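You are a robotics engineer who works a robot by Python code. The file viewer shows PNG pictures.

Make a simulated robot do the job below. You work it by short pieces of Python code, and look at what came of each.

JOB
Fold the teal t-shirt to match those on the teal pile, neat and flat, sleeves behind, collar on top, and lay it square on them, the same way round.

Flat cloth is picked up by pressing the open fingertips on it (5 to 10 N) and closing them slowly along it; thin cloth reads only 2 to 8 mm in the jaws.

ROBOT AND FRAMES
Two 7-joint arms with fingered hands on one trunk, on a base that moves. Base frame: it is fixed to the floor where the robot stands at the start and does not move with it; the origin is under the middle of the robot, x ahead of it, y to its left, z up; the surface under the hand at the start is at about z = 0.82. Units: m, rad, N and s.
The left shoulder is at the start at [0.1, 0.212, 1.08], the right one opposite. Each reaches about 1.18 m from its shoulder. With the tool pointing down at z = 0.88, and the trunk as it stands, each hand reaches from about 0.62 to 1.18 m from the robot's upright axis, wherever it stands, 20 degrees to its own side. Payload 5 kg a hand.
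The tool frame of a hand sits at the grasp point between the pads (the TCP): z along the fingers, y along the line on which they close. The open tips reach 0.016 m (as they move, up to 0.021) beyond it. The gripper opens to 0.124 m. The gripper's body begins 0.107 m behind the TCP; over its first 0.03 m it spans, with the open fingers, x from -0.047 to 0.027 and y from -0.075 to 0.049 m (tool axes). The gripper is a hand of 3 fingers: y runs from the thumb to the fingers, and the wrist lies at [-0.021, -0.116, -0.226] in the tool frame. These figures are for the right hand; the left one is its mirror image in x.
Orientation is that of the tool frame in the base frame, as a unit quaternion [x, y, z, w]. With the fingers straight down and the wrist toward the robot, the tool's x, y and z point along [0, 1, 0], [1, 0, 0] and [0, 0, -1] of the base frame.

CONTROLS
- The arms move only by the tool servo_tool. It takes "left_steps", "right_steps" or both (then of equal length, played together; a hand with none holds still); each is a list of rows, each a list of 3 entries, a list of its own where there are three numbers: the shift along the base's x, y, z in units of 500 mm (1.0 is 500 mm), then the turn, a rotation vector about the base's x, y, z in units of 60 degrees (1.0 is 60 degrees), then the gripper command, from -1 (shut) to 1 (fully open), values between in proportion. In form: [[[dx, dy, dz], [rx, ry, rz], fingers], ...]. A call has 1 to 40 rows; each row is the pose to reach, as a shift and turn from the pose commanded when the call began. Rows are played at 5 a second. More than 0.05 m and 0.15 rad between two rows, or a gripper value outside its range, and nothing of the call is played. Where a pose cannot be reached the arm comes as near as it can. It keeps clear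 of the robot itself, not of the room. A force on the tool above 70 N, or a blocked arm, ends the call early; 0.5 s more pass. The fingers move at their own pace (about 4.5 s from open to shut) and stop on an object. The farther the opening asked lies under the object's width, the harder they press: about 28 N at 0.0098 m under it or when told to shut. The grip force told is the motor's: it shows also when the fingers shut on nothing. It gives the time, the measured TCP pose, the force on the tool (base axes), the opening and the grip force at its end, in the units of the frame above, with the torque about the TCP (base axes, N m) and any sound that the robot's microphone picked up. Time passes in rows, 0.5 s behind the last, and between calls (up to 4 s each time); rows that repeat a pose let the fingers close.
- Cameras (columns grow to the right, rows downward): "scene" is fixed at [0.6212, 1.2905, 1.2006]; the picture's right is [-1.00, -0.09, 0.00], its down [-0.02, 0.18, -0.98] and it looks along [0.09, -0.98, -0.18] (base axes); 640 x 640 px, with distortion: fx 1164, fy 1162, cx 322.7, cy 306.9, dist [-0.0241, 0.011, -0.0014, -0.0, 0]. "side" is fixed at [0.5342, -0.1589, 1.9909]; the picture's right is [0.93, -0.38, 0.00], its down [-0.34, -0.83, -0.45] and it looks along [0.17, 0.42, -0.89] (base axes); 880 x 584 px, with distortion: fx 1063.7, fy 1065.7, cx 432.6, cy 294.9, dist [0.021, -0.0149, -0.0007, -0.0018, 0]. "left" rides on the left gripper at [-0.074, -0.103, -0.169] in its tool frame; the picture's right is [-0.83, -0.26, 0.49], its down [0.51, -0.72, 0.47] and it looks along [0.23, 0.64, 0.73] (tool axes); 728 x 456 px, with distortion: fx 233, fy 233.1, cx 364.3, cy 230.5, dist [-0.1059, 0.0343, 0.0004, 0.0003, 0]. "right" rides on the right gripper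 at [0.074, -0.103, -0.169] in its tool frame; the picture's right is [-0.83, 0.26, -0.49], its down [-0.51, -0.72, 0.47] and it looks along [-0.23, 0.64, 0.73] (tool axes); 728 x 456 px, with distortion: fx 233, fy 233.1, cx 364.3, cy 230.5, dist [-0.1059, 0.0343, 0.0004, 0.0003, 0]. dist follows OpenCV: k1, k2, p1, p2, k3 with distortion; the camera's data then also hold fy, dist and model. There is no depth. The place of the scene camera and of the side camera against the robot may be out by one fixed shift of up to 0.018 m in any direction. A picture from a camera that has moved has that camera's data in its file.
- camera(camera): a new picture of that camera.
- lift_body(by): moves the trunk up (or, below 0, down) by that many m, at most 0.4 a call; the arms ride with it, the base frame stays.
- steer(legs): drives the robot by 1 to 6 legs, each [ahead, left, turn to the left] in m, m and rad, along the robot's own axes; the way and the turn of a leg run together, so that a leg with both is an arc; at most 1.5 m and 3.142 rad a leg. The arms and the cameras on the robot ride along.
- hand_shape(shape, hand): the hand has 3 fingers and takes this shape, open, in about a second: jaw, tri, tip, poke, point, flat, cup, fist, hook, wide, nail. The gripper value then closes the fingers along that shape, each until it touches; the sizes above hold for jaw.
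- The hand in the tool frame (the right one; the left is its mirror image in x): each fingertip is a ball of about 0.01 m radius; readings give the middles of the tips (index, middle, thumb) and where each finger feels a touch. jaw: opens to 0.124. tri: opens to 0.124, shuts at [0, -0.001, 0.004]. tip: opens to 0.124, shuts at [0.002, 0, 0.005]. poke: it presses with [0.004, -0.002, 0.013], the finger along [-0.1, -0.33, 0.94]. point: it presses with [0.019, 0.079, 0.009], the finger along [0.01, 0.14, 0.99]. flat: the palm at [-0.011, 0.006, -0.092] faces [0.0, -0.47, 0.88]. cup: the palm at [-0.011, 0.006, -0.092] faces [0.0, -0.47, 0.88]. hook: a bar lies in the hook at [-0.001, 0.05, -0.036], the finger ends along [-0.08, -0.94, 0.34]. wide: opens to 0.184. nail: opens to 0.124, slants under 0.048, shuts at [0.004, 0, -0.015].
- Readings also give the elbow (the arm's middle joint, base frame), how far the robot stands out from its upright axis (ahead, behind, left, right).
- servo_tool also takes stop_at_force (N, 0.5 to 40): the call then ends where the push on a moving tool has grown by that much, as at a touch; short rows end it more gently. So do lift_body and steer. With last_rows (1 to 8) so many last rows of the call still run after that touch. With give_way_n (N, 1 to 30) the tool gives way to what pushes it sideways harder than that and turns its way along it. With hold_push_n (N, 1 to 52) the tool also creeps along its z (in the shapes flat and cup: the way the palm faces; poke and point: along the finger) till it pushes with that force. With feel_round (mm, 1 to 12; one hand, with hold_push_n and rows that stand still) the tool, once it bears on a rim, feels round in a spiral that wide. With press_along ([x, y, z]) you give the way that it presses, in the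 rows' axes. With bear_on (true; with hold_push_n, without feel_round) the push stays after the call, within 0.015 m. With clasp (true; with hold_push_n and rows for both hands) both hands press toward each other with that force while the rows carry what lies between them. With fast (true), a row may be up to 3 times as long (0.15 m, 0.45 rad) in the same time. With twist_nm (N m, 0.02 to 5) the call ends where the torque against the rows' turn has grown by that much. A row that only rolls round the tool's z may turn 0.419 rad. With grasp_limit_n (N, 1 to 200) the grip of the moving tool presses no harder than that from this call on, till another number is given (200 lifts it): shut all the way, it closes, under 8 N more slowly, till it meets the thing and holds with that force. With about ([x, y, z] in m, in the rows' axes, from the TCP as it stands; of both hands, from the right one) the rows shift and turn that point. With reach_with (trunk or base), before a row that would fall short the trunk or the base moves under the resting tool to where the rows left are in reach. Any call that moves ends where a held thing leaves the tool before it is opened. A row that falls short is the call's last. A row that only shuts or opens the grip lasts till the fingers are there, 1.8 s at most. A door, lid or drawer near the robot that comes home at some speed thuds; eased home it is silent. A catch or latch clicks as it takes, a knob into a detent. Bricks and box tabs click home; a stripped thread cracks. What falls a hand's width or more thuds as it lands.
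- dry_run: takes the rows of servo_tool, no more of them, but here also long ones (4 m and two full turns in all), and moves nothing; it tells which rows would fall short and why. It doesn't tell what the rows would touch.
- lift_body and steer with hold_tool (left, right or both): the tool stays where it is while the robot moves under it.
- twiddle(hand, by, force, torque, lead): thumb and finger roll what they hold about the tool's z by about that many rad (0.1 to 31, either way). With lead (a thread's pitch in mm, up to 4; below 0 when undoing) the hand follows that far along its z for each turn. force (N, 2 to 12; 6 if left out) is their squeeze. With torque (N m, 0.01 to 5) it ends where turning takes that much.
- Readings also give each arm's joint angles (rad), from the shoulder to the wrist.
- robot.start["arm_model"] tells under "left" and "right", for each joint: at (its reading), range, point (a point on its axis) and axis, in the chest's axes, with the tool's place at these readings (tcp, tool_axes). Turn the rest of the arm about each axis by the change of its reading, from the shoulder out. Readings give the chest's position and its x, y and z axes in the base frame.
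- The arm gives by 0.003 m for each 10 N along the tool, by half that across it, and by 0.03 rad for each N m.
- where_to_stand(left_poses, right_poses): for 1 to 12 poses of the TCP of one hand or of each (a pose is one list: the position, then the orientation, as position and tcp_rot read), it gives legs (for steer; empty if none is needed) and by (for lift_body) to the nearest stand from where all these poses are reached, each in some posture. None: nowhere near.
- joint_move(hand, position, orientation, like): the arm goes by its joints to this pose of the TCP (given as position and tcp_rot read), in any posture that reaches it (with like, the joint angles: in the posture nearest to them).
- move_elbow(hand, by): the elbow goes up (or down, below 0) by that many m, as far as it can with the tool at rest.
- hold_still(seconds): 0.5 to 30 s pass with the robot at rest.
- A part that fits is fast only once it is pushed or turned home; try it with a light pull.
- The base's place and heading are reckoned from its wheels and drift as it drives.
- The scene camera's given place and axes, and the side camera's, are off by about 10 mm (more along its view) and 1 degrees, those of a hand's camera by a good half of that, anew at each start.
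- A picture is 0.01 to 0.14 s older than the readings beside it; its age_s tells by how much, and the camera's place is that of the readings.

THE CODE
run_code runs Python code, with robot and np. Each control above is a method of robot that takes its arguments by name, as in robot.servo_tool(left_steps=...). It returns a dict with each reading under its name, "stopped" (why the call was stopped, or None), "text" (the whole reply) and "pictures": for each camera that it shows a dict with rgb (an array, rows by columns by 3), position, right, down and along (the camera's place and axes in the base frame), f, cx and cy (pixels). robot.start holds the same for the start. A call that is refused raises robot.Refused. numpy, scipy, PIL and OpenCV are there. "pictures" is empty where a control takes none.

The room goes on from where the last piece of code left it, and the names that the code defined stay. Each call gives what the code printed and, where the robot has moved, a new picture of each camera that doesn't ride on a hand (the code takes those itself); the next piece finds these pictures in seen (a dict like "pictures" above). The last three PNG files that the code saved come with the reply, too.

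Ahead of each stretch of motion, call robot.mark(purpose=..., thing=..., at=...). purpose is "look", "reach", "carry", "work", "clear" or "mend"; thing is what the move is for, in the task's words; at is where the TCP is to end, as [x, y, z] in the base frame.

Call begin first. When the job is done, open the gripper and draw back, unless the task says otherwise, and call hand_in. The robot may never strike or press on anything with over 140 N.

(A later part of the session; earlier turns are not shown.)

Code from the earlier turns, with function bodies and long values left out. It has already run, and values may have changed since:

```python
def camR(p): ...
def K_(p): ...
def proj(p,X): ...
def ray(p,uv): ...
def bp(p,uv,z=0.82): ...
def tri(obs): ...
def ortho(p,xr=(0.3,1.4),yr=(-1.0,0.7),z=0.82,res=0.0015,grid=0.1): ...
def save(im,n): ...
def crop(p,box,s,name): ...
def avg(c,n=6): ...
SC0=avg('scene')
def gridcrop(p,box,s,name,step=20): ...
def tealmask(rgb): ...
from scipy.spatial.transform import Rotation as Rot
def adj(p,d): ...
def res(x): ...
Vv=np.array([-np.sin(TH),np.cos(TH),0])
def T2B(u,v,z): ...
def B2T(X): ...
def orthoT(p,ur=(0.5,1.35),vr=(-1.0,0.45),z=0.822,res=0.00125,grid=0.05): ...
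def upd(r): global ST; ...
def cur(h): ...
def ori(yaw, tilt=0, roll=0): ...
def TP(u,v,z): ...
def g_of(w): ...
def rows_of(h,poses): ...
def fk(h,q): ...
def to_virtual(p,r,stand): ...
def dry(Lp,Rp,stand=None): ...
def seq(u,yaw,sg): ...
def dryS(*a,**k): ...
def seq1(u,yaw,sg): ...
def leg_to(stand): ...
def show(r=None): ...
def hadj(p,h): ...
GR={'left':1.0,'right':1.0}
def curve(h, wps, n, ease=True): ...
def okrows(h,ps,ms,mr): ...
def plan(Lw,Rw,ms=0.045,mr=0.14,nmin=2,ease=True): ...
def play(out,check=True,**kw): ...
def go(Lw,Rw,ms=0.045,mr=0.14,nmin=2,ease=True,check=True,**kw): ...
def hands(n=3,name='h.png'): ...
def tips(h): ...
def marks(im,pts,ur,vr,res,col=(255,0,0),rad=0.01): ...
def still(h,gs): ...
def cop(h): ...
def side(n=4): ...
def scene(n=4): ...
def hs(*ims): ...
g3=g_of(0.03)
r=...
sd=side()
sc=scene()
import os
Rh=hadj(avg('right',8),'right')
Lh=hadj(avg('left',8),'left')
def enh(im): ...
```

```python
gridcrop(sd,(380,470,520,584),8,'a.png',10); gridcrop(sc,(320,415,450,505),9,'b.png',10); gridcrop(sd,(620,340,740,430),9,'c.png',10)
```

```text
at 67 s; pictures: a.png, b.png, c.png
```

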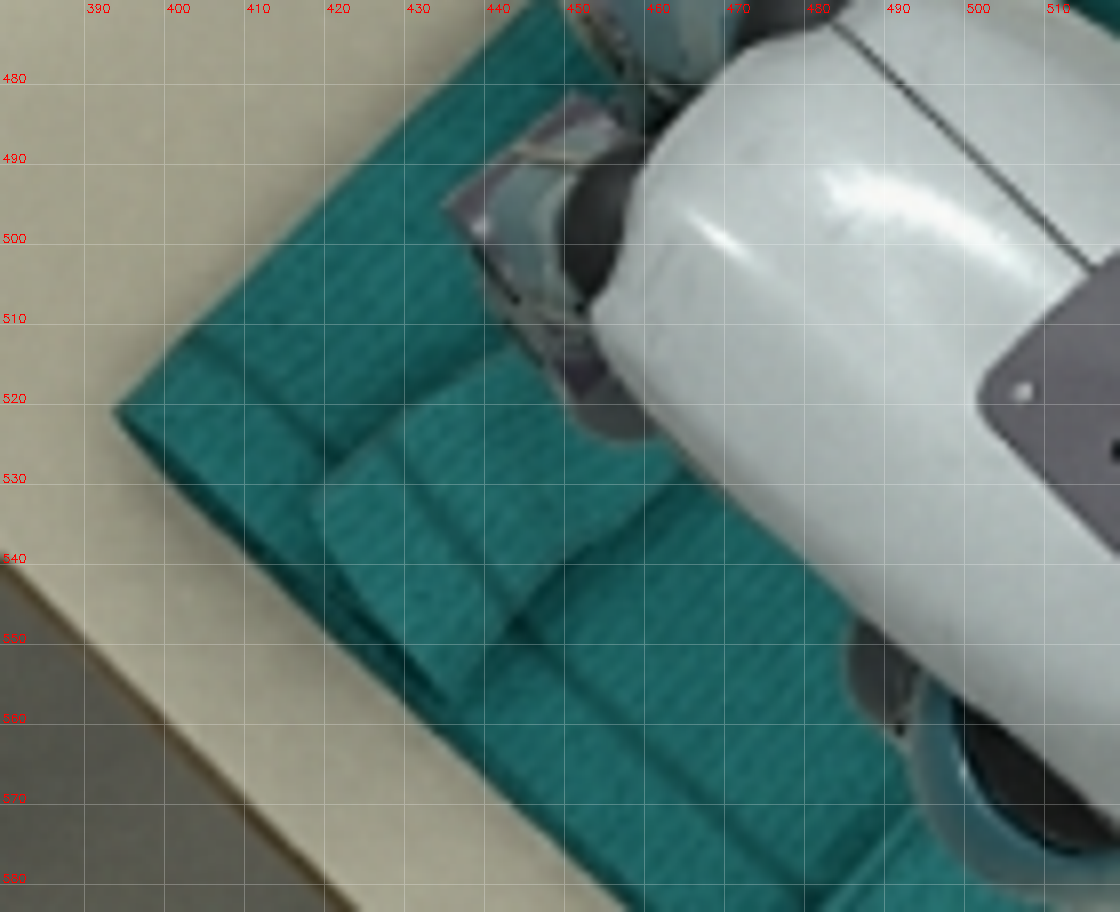

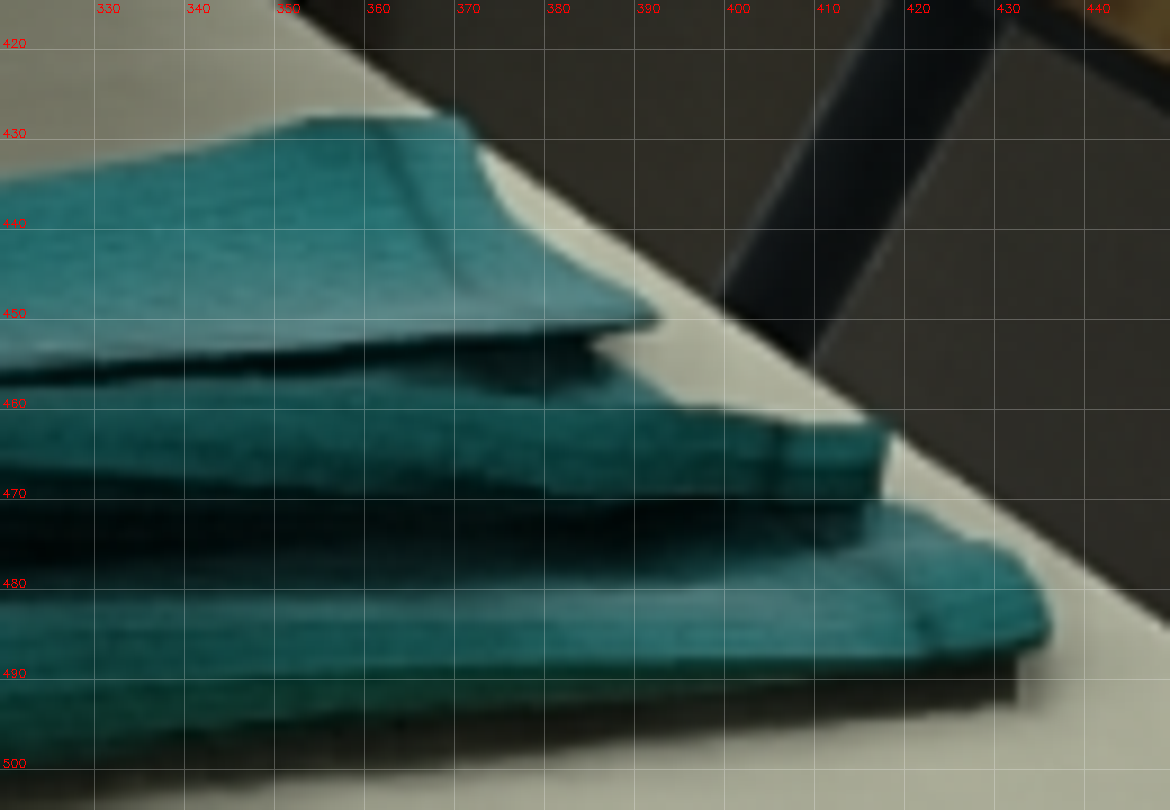

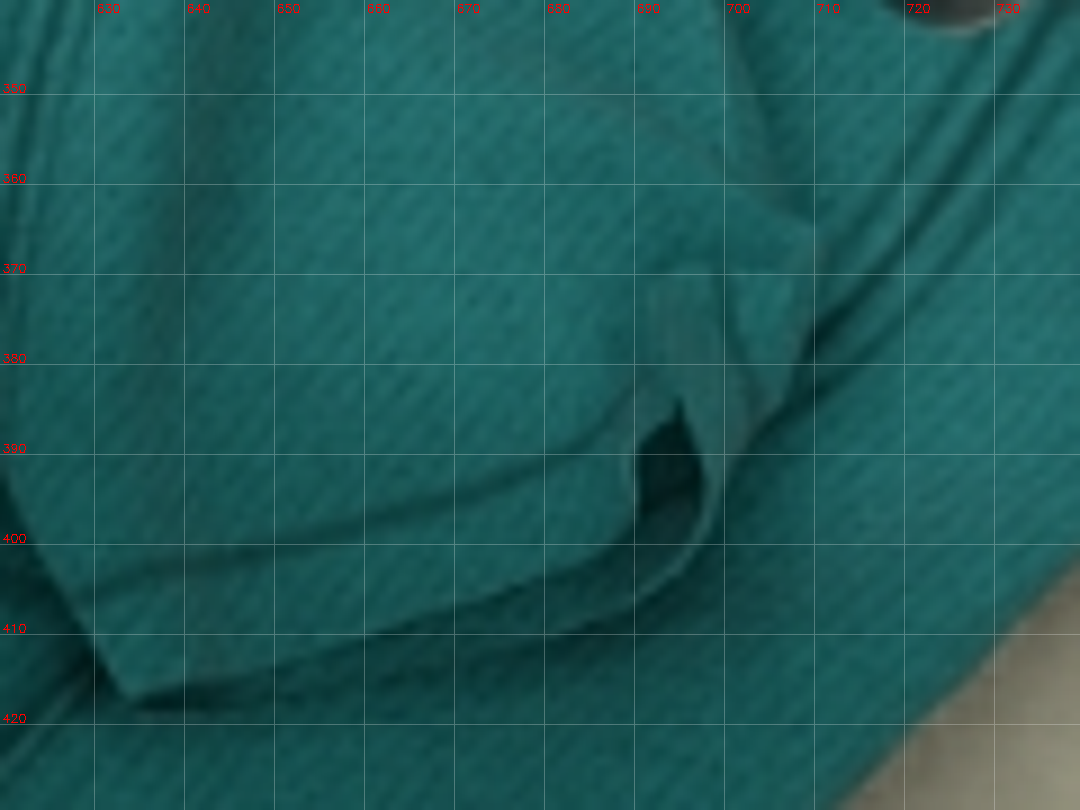

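```python
for n,o in {'lip':[(sd,(418.5,531)),(sc,(418,462))],'fold2corner':[(sd,(394,521)),(sc,(436,485))],'flap1corner':[(Rh,(281,342)),(sc,(393,450))],
 'fold1top':[(Rh,(270,413)),(sc,(371,428))],'ruck':[(sd,(695,385)),(sc,(76,460))],'cufflow':[(sd,(634,417)),(sc,(151,466))]}.items():
    X,e=tri(o); print(n,B2T(X),[x.tolist() for x in e])
save(orthoT(Rh,(0.57,1.15),(-0.4,-0.08),0.83,0.0006),'a.png')
```

```text
lip [ 0.6224 -0.1672  0.8462] [[0.6, -0.2], [0.7, 0.0]]
fold2corner [ 0.6147 -0.1372  0.8296] [[0.8, -0.2], [1.0, 0.0]]
flap1corner [ 0.6153 -0.259   0.8326] [[-1.2, -1.0], [-1.4, -0.2]]
fold1top [ 0.6186 -0.3218  0.8422] [[-2.5, -1.9], [-2.2, -0.5]]
ruck [ 0.9638 -0.2782  0.8492] [[-0.1, 0.1], [-0.1, -0.1]]
cufflow [ 0.8886 -0.252   0.8426] [[0.9, -0.5], [1.2, 0.3]]
at 67 s; pictures: a.png
```

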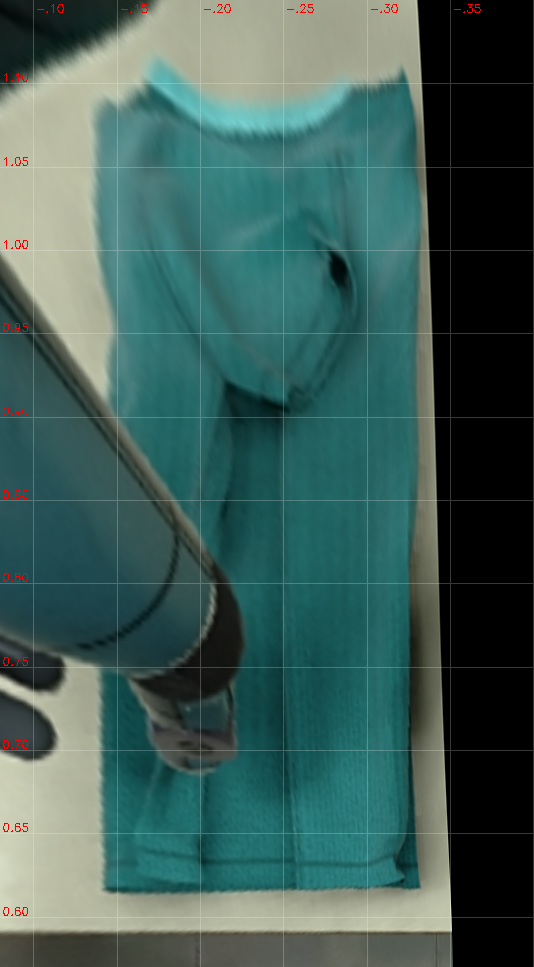

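```python
robot.mark(purpose='work',thing='teal t-shirt',at=TP(0.975,-0.27,0.85).tolist())
g0=g_of(0.004)
r=go([(0.6,TP(0.978,-0.243,0.89),ori(-90,-2),g0),(1,TP(0.975,-0.235,0.855),ori(-90,0),g0)],
     [(0.6,TP(0.666,-0.162,0.885),ori(68,2),g0),(1,TP(0.668,-0.157,0.846),ori(68,0),g0)],ms=0.025)
r=upd(robot.servo_tool(left_steps=still('left',[g0]*6),right_steps=still('right',[g0]*6),hold_push_n=3,bear_on=True)); show(r); print(cop('left'),cop('right'))
Lh,Rh=hands()
```

```text
rows 9
left T [ 0.9755 -0.2352  0.8551] F [-0.1  0.  -0.1] w 0.005 gf 0.0 elbow [0.8052 0.2791 1.0599]
right T [ 0.6675 -0.1572  0.8461] F [0.3 0.1 0.1] w 0.0045 gf 0.1 elbow [ 0.3495 -0.5956  1.1479]
left T [ 0.9753 -0.2352  0.8479] F [0.2 0.2 0.4] w 0.005 gf 0.1 elbow [0.8044 0.2796 1.058 ]
right T [ 0.6673 -0.157   0.8416] F [0.2 0.6 2.3] w 0.0047 gf 0.1 elbow [ 0.3505 -0.5961  1.146 ]
None [-0.0072 -0.0479]
at 70 s; pictures: scene, side, h.png
```

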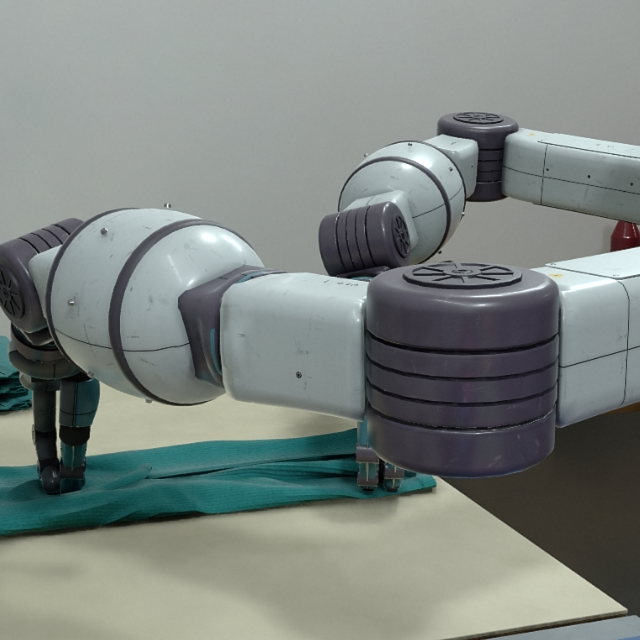

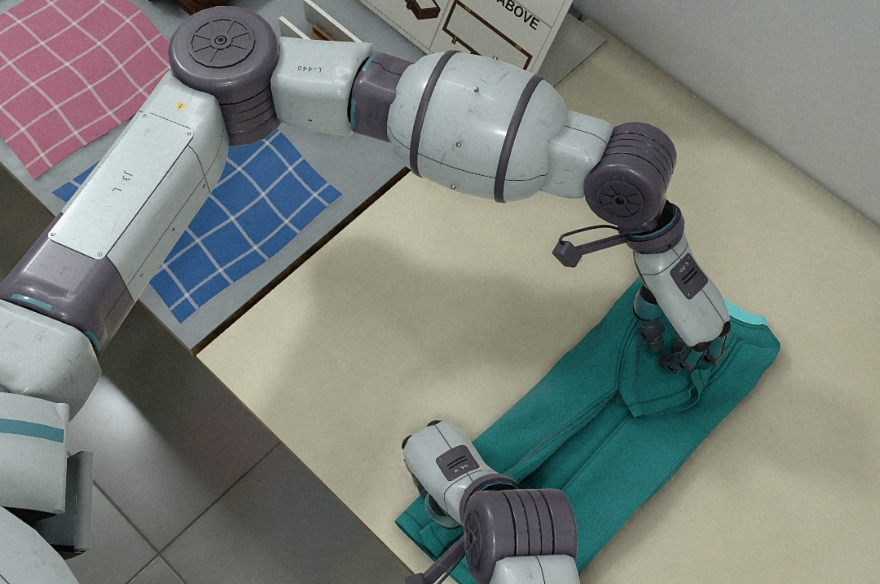

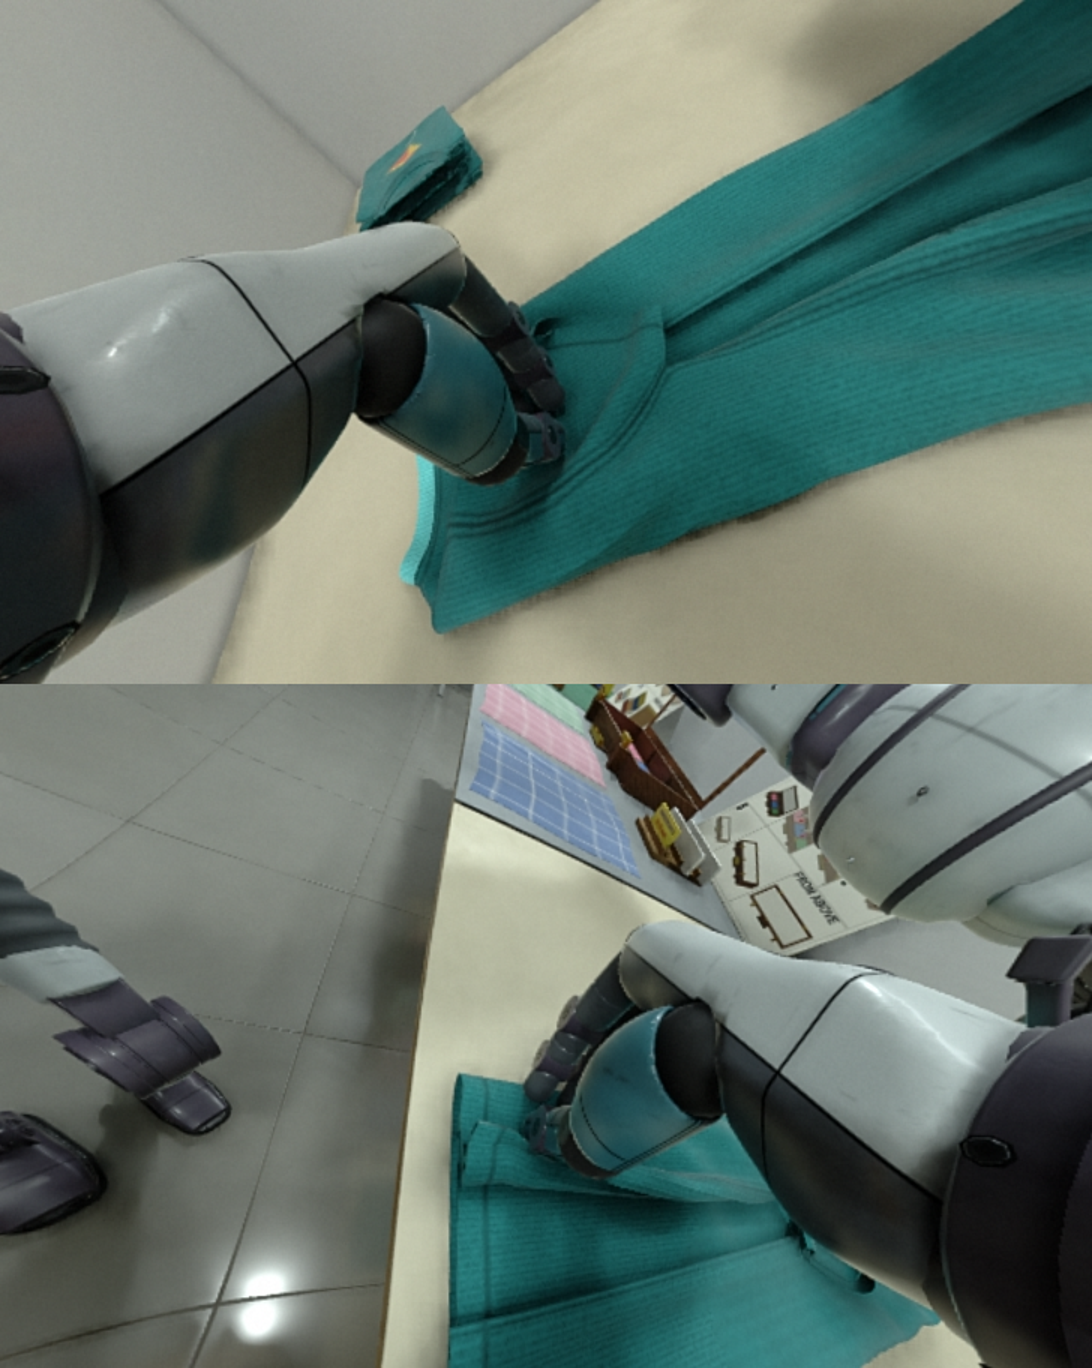

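```python
fs=[0,0,0]+list(np.linspace(0,1,11)[1:])+[1,1]
yR=ori(68).apply([0,1,0]); rvR=(ori(68,-2.5)*ori(68).inv()).as_rotvec()/np.radians(60); rvL=(ori(-90,2.5)*ori(-90).inv()).as_rotvec()/np.radians(60)
Ls=[[(Vv*(-0.031*f)/0.5).tolist(),(rvL*min(1,(i+1)/3)).tolist(),g_of(0.004+0.062*f)] for i,f in enumerate(fs)]
Rs=[[(yR*(-0.031*f)/0.5).tolist(),(rvR*min(1,(i+1)/3)).tolist(),g_of(0.004+0.062*f)] for i,f in enumerate(fs)]
r=upd(robot.servo_tool(left_steps=Ls,right_steps=Rs,hold_push_n=3)); GR['left']=GR['right']=g_of(0.066); show(r); print(cop('left'),cop('right'))
Lh,Rh=hands()
```

```text
left T [ 0.9746 -0.2658  0.8471] F [0.1 1.1 2.4] w 0.0574 gf 5.0 elbow [0.8104 0.2615 1.0509]
right T [ 0.6562 -0.1847  0.8429] F [-0.   0.4  3.2] w 0.0664 gf 5.5 elbow [ 0.3335 -0.6068  1.1471]
[-0.0049 -0.014 ] [-0.0154  0.0416]
at 76 s; pictures: scene, side, h.png
```

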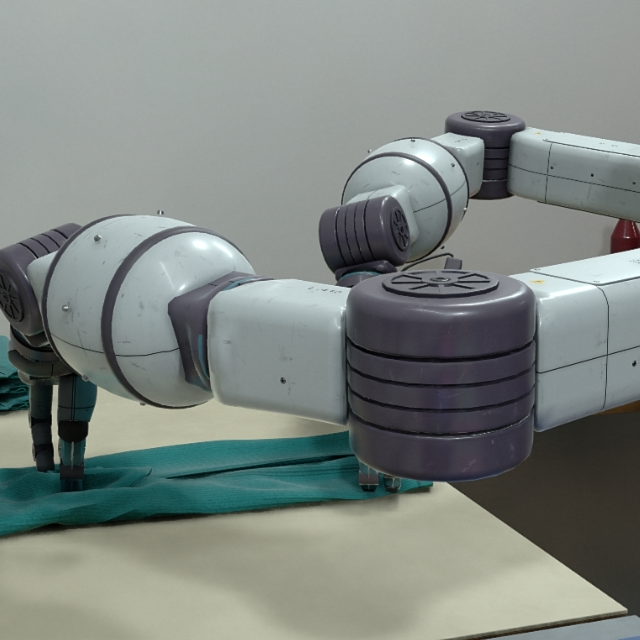

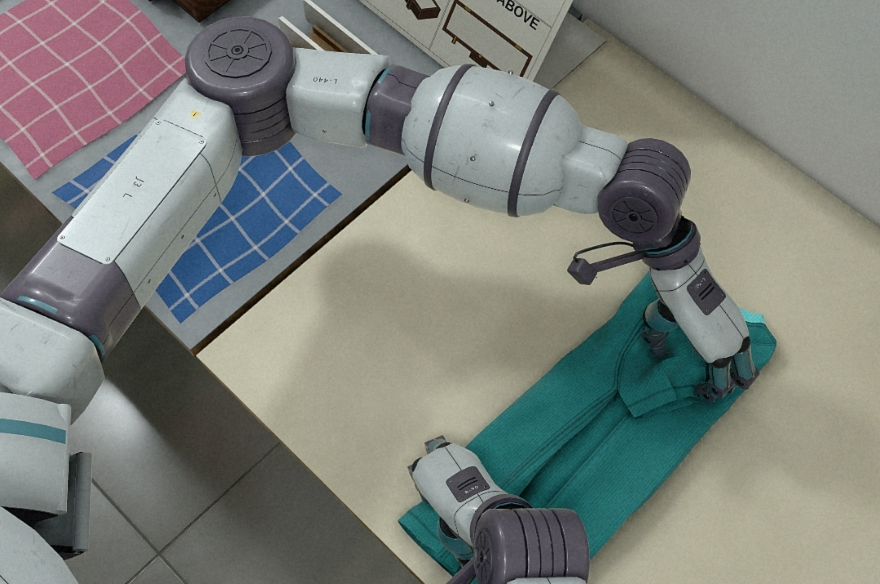

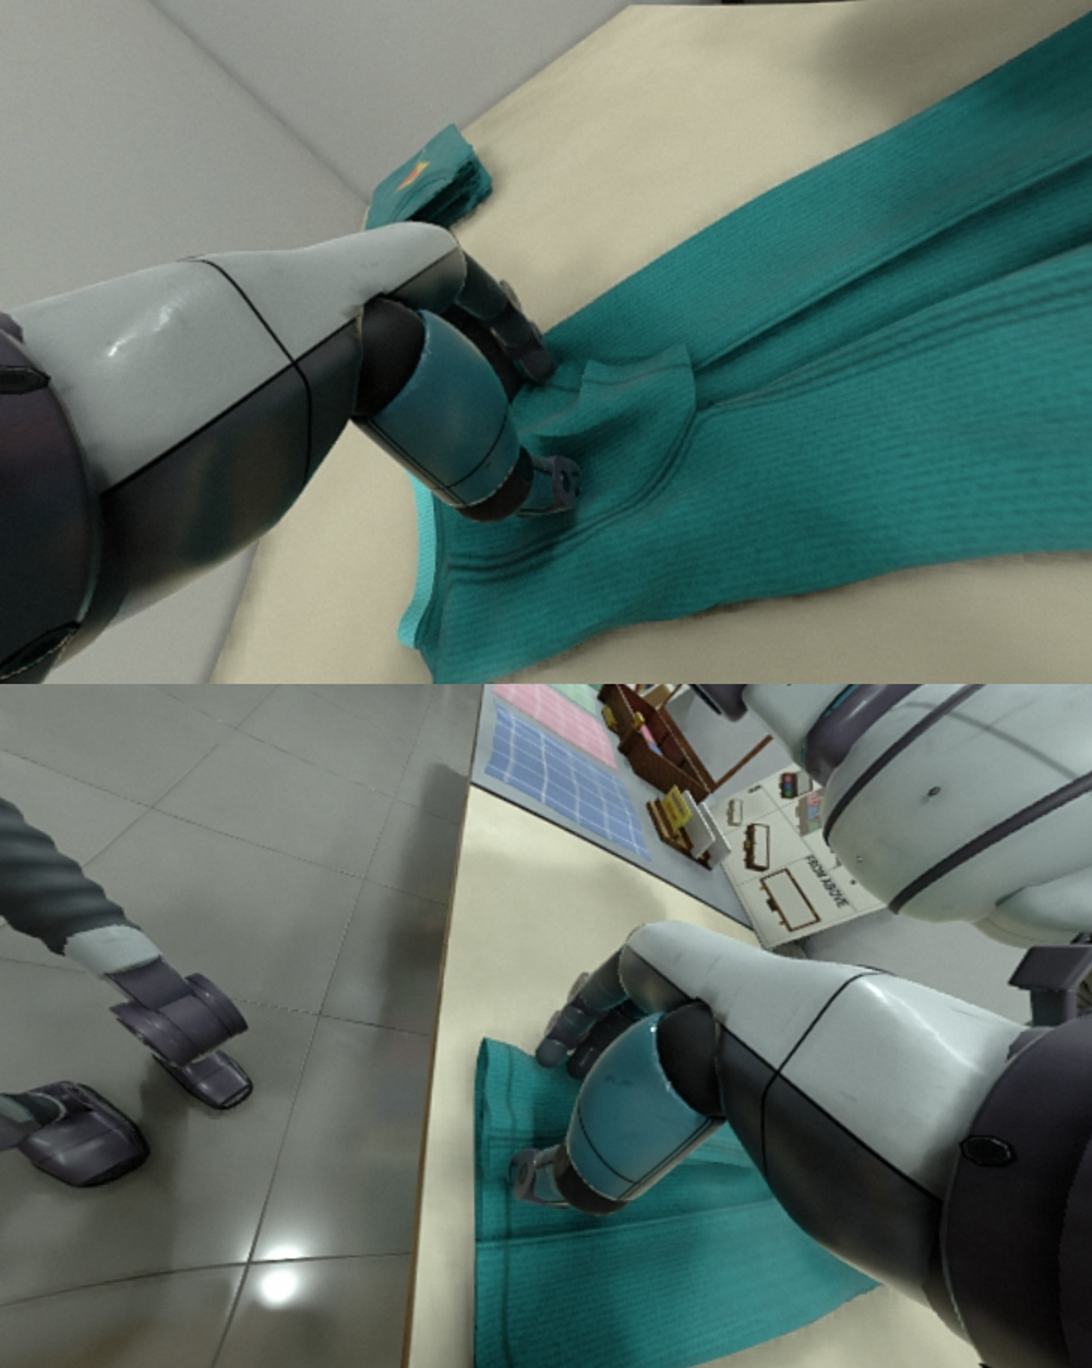

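```python
def Rv(deg): return Rot.from_rotvec(-Vv*np.radians(deg))   # >0 leans the hand toward the robot (-u)
def oL(th=0,yaw=6,roll=10,t0=2.5): return Rv(th)*ori(-yaw,t0,-roll)
def oR(th=0,yaw=6,roll=10,t0=2.5): return Rv(th)*ori(yaw,t0,roll)
for o,cam,w in ((oL,[-0.074,-0.103,-0.169],[0.021,-0.116,-0.226]),(oR,[0.074,-0.103,-0.169],[-0.021,-0.116,-0.226])):
    print('cam',B2T(o().apply(cam)),'wrist',B2T(o().apply(w)),'at 40',B2T(o(40).apply(w)))
def s3(o,v,**k): return [(TP(1.0,v,0.95),o(0,**k),-0.3),(TP(1.06,v,0.845),o(0,**k),-0.3),(TP(1.04,v,0.95),o(5,**k),-0.3),(TP(0.97,v,1.03),o(10,**k),-0.3)]
for k in (dict(yaw=6,roll=10),dict(yaw=3,roll=8),dict(yaw=0,roll=12),dict(yaw=10,roll=14)):
    print(k,dryS(s3(oL,-0.157,**k),s3(oR,-0.305,**k)))
```

```text
cam [-0.1143 -0.0326  0.1747] wrist [-0.1189  0.0718  0.2137] at 40 [-0.2285  0.0718  0.0873]
cam [-0.1143  0.0326  0.1747] wrist [-0.1189 -0.0718  0.2137] at 40 [-0.2285 -0.0718  0.0873]
{'yaw': 6, 'roll': 10} every row is in reach
{'yaw': 3, 'roll': 8} every row is in reach
{'yaw': 0, 'roll': 12} every row is in reach
{'yaw': 10, 'roll': 14} every row is in reach
at 76 s; pictures: scene, side
```

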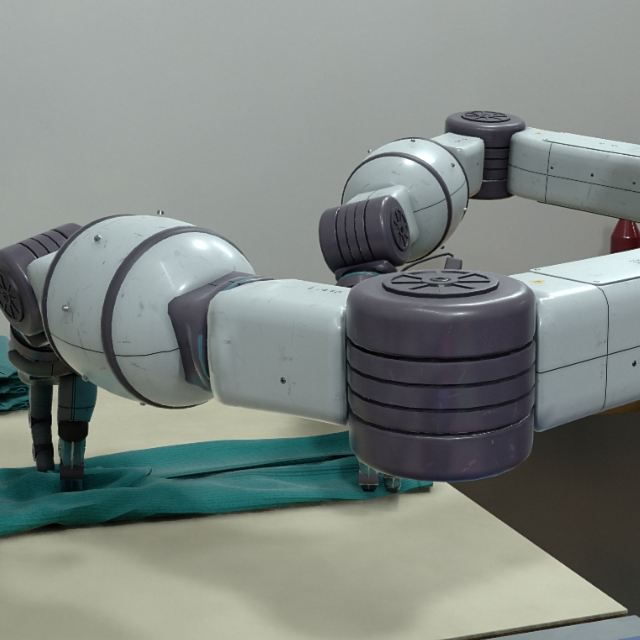

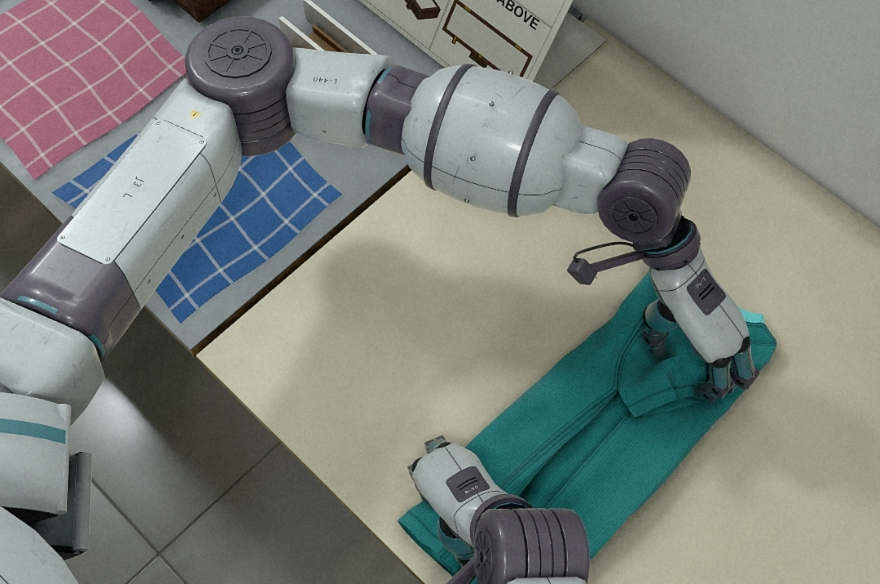

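```python
robot.mark(purpose='reach',thing='teal t-shirt',at=TP(1.06,-0.157,0.85).tolist())
g66=g_of(0.066); g35=g_of(0.036)
r=go([(0.25,TP(0.975,-0.264,0.885),ori(-88,1),g66),(1,TP(1.0,-0.17,0.95),ori(-45,0,-4),g35)],
     [(0.25,TP(0.658,-0.188,0.882),ori(66,-1),g66),(1,TP(0.78,-0.31,0.95),ori(30,0,4),g35)],ms=0.04)
Lh,Rh=hands(); sd=side(); sc=scene()
save(orthoT(sd,(0.55,1.2),(-0.45,0.0),0.83,0.0007),'a.png')
```

```text
rows 10
left T [ 1.0002 -0.1704  0.9481] F [-0.   0.1 -0.3] w 0.0347 gf 0.1 elbow [0.778  0.3423 1.097 ]
right T [ 0.7798 -0.311   0.9479] F [-0.2  0.2 -0.1] w 0.0365 gf 0.0 elbow [ 0.3087 -0.6032  1.217 ]
at 79 s; pictures: scene, side, h.png, a.png
```

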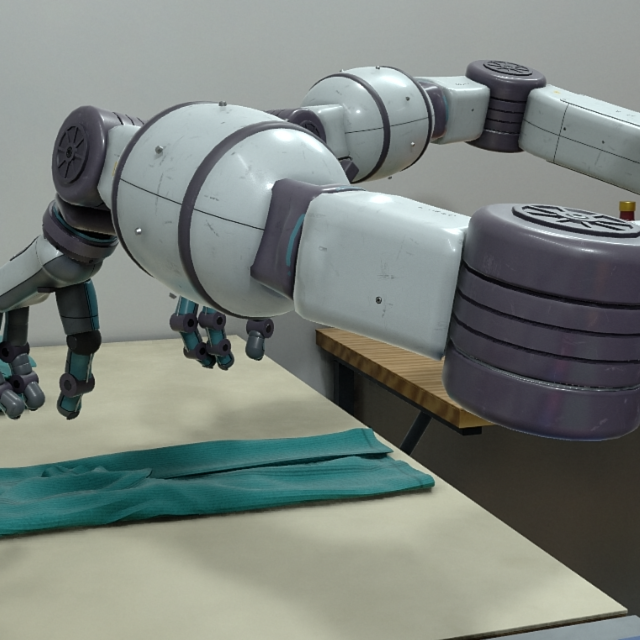

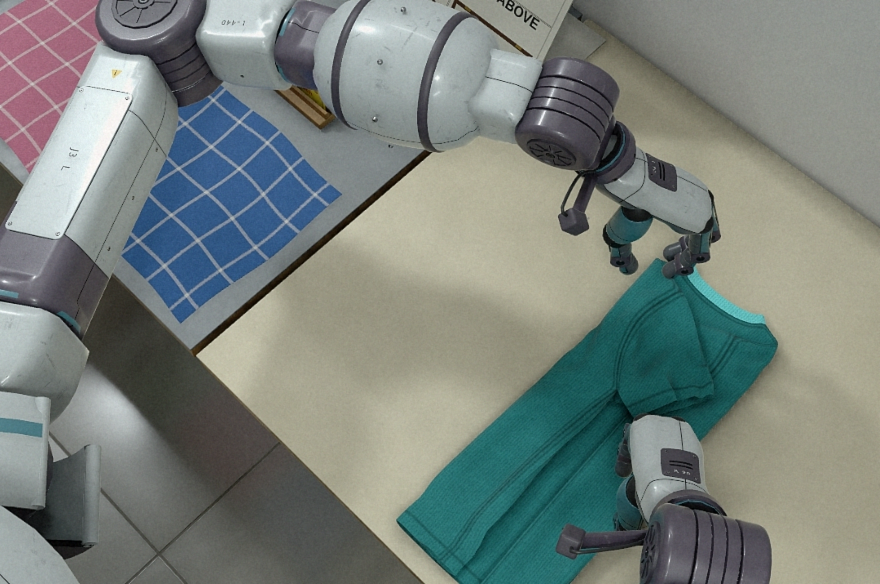

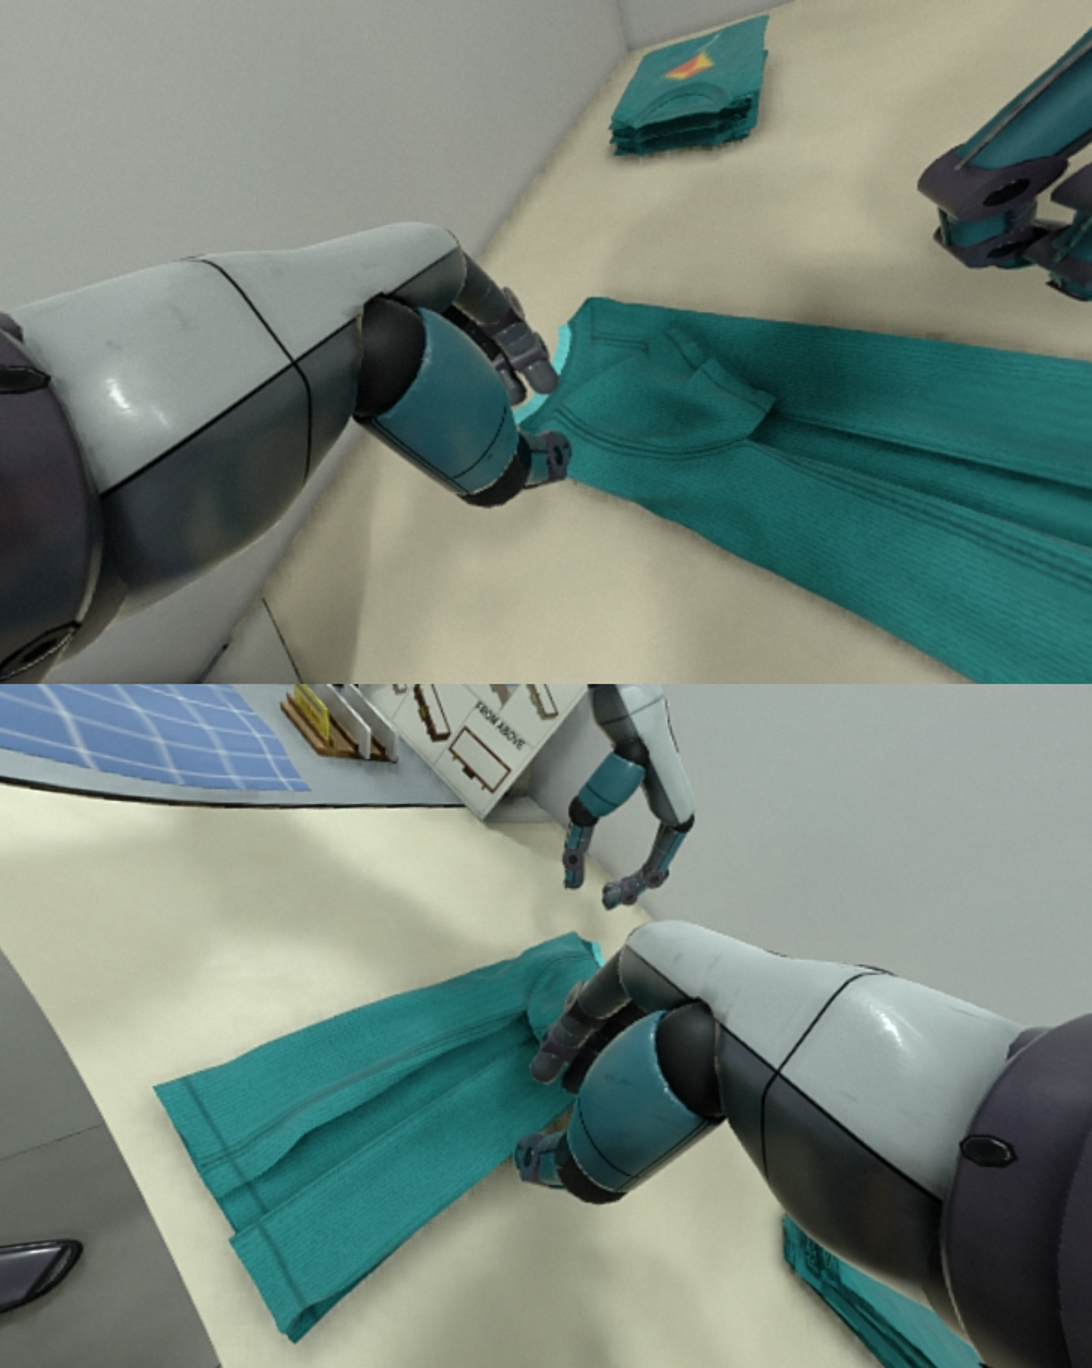

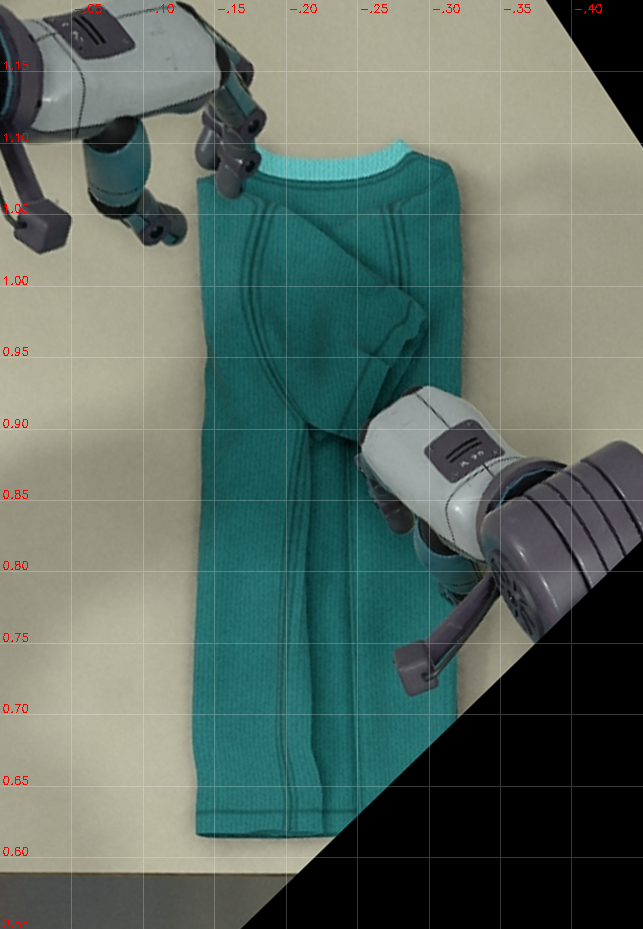

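```python
def oL(th=0,t0=-1.5): return Rv(th)*ori(-3,t0,-8)
def oR(th=0,t0=-1.5): return Rv(th)*ori(3,t0,8)
vL,vR=-0.160,-0.301
r=go([(0.7,TP(1.056,vL,0.89),oL(),g35),(1,TP(1.060,vL,0.862),oL(),g35)],
     [(0.7,TP(1.045,vR,0.895),oR(),g35),(1,TP(1.062,vR,0.862),oR(),g35)],ms=0.04)
Lh,Rh=hands()
ur,vr=(0.93,1.15),(-0.39,-0.07)
a=marks(orthoT(Lh,ur,vr,0.83,0.0005),np.r_[tips('left'),tips('right')],ur,vr,0.0005)
b=marks(orthoT(Rh,ur,vr,0.83,0.0005),np.r_[tips('left'),tips('right')],ur,vr,0.0005)
save(hs(a,b),'a.png')
```

```text
rows 16
left T [ 1.0604 -0.1603  0.8617] F [ 0.3  0.1 -0.1] w 0.0351 gf 0.1 elbow [0.7929 0.31   1.075 ]
right T [ 1.0621 -0.3008  0.8624] F [0.1 0.3 0.4] w 0.0373 gf 0.0 elbow [ 0.5143 -0.408   1.0969]
at 82 s; pictures: scene, side, h.png, a.png
```

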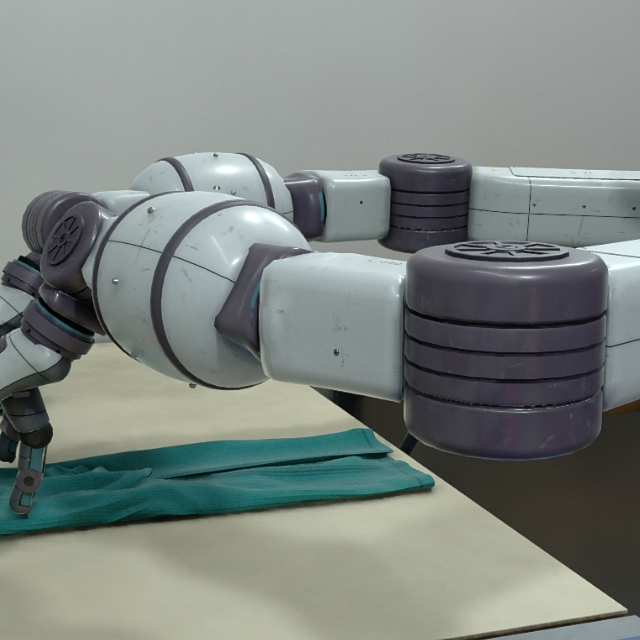

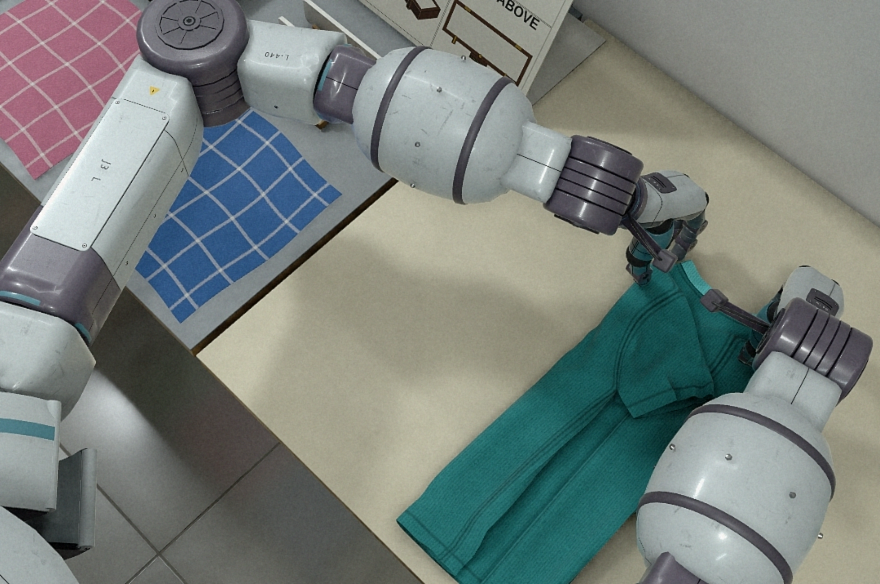

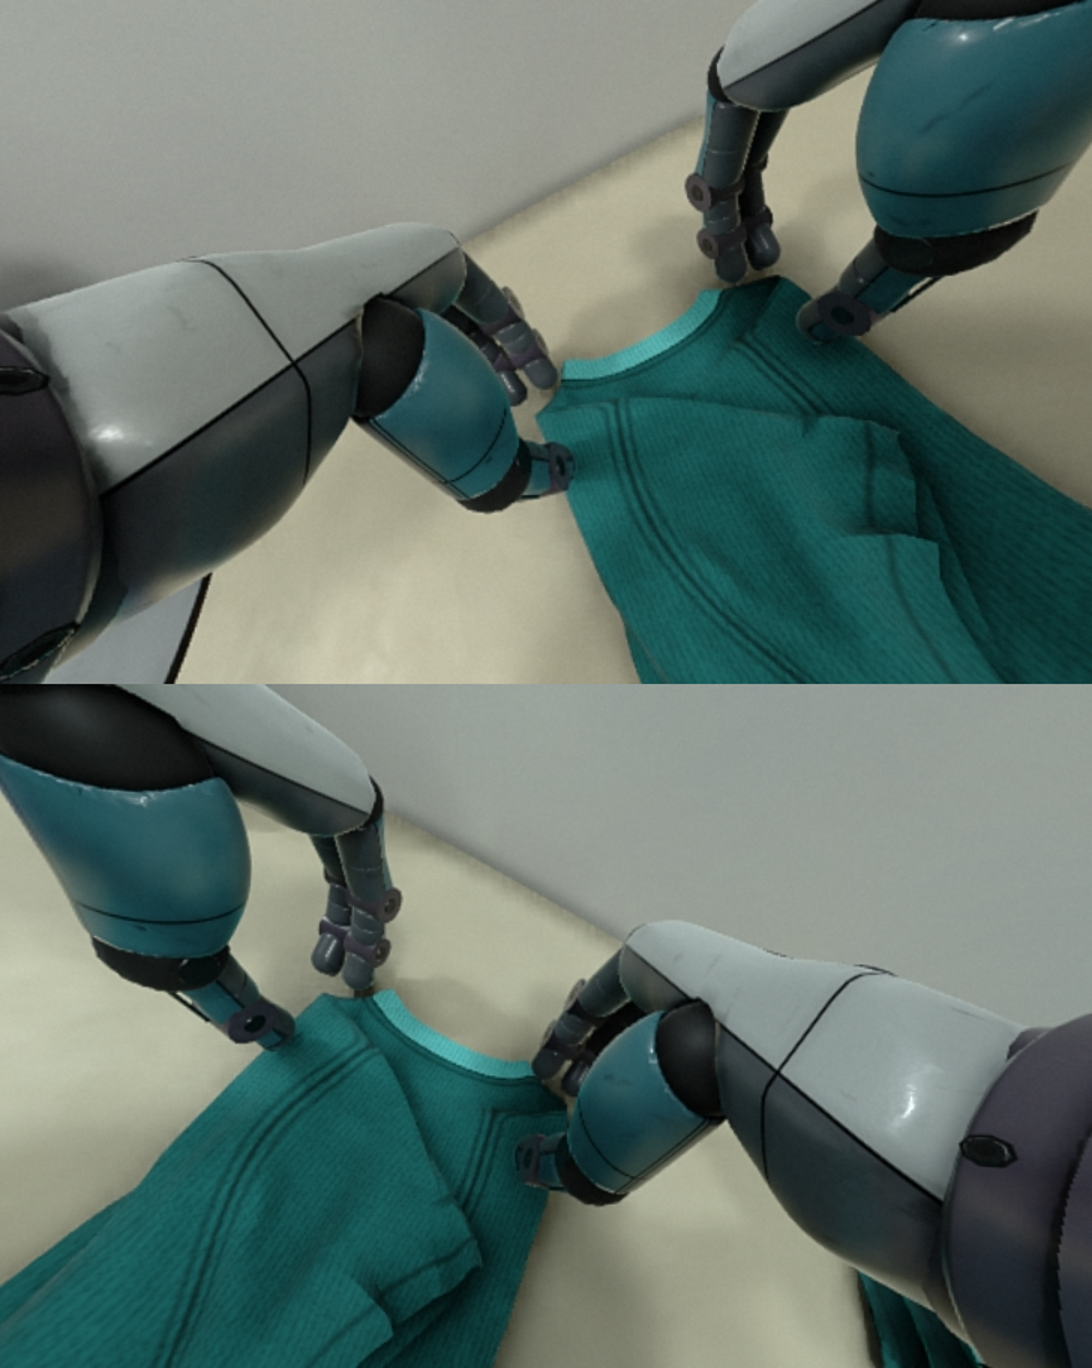

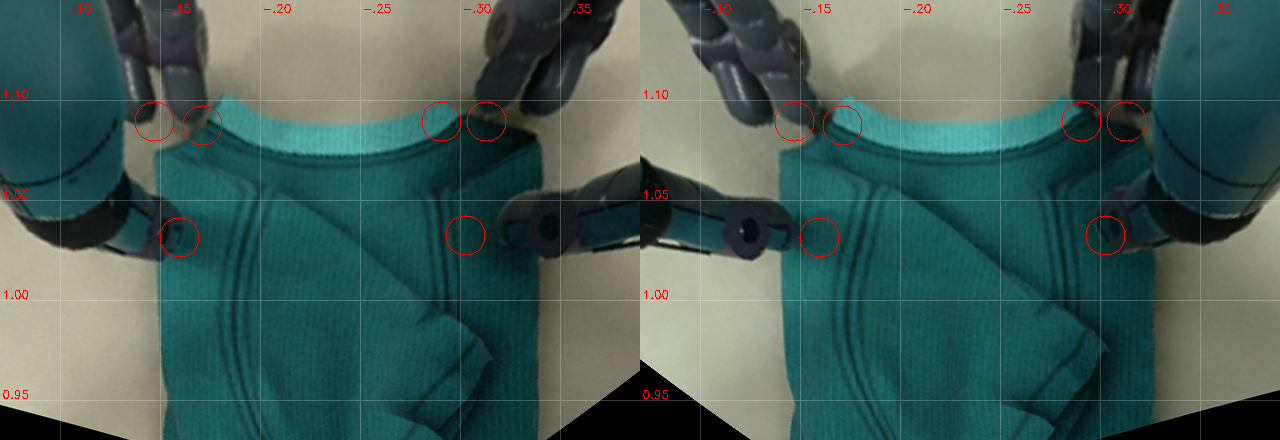

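```python
vL,vR=-0.167,-0.304
r=go([(1,TP(1.061,vL,0.846),oL(),g35)],[(1,TP(1.067,vR,0.845),oR(),g35)],nmin=3,check=False)
r=upd(robot.servo_tool(left_steps=still('left',[g35]*6),right_steps=still('right',[g35]*6),hold_push_n=7,bear_on=True)); show(r); print(cop('left'),cop('right'))
Lh,Rh=hands()
```

```text
rows 3
left T [ 1.0606 -0.1667  0.8471] F [0.7 0.1 1.6] w 0.0351 gf 0.1 elbow [0.7947 0.306  1.0699]
right T [ 1.0674 -0.3039  0.8446] F [0.3 0.3 0. ] w 0.0373 gf 0.1 elbow [ 0.5183 -0.4012  1.0831]
left T [ 1.0606 -0.1667  0.8464] F [1.  0.4 7.3] w 0.0326 gf 0.1 elbow [0.7947 0.306  1.0691]
right T [ 1.0666 -0.3028  0.8412] F [ 0.6 -1.5  8. ] w 0.0349 gf 0.1 elbow [ 0.5185 -0.4008  1.08  ]
[0.0139 0.0141] [-0.0158  0.0076]
at 85 s; pictures: scene, side, h.png
```

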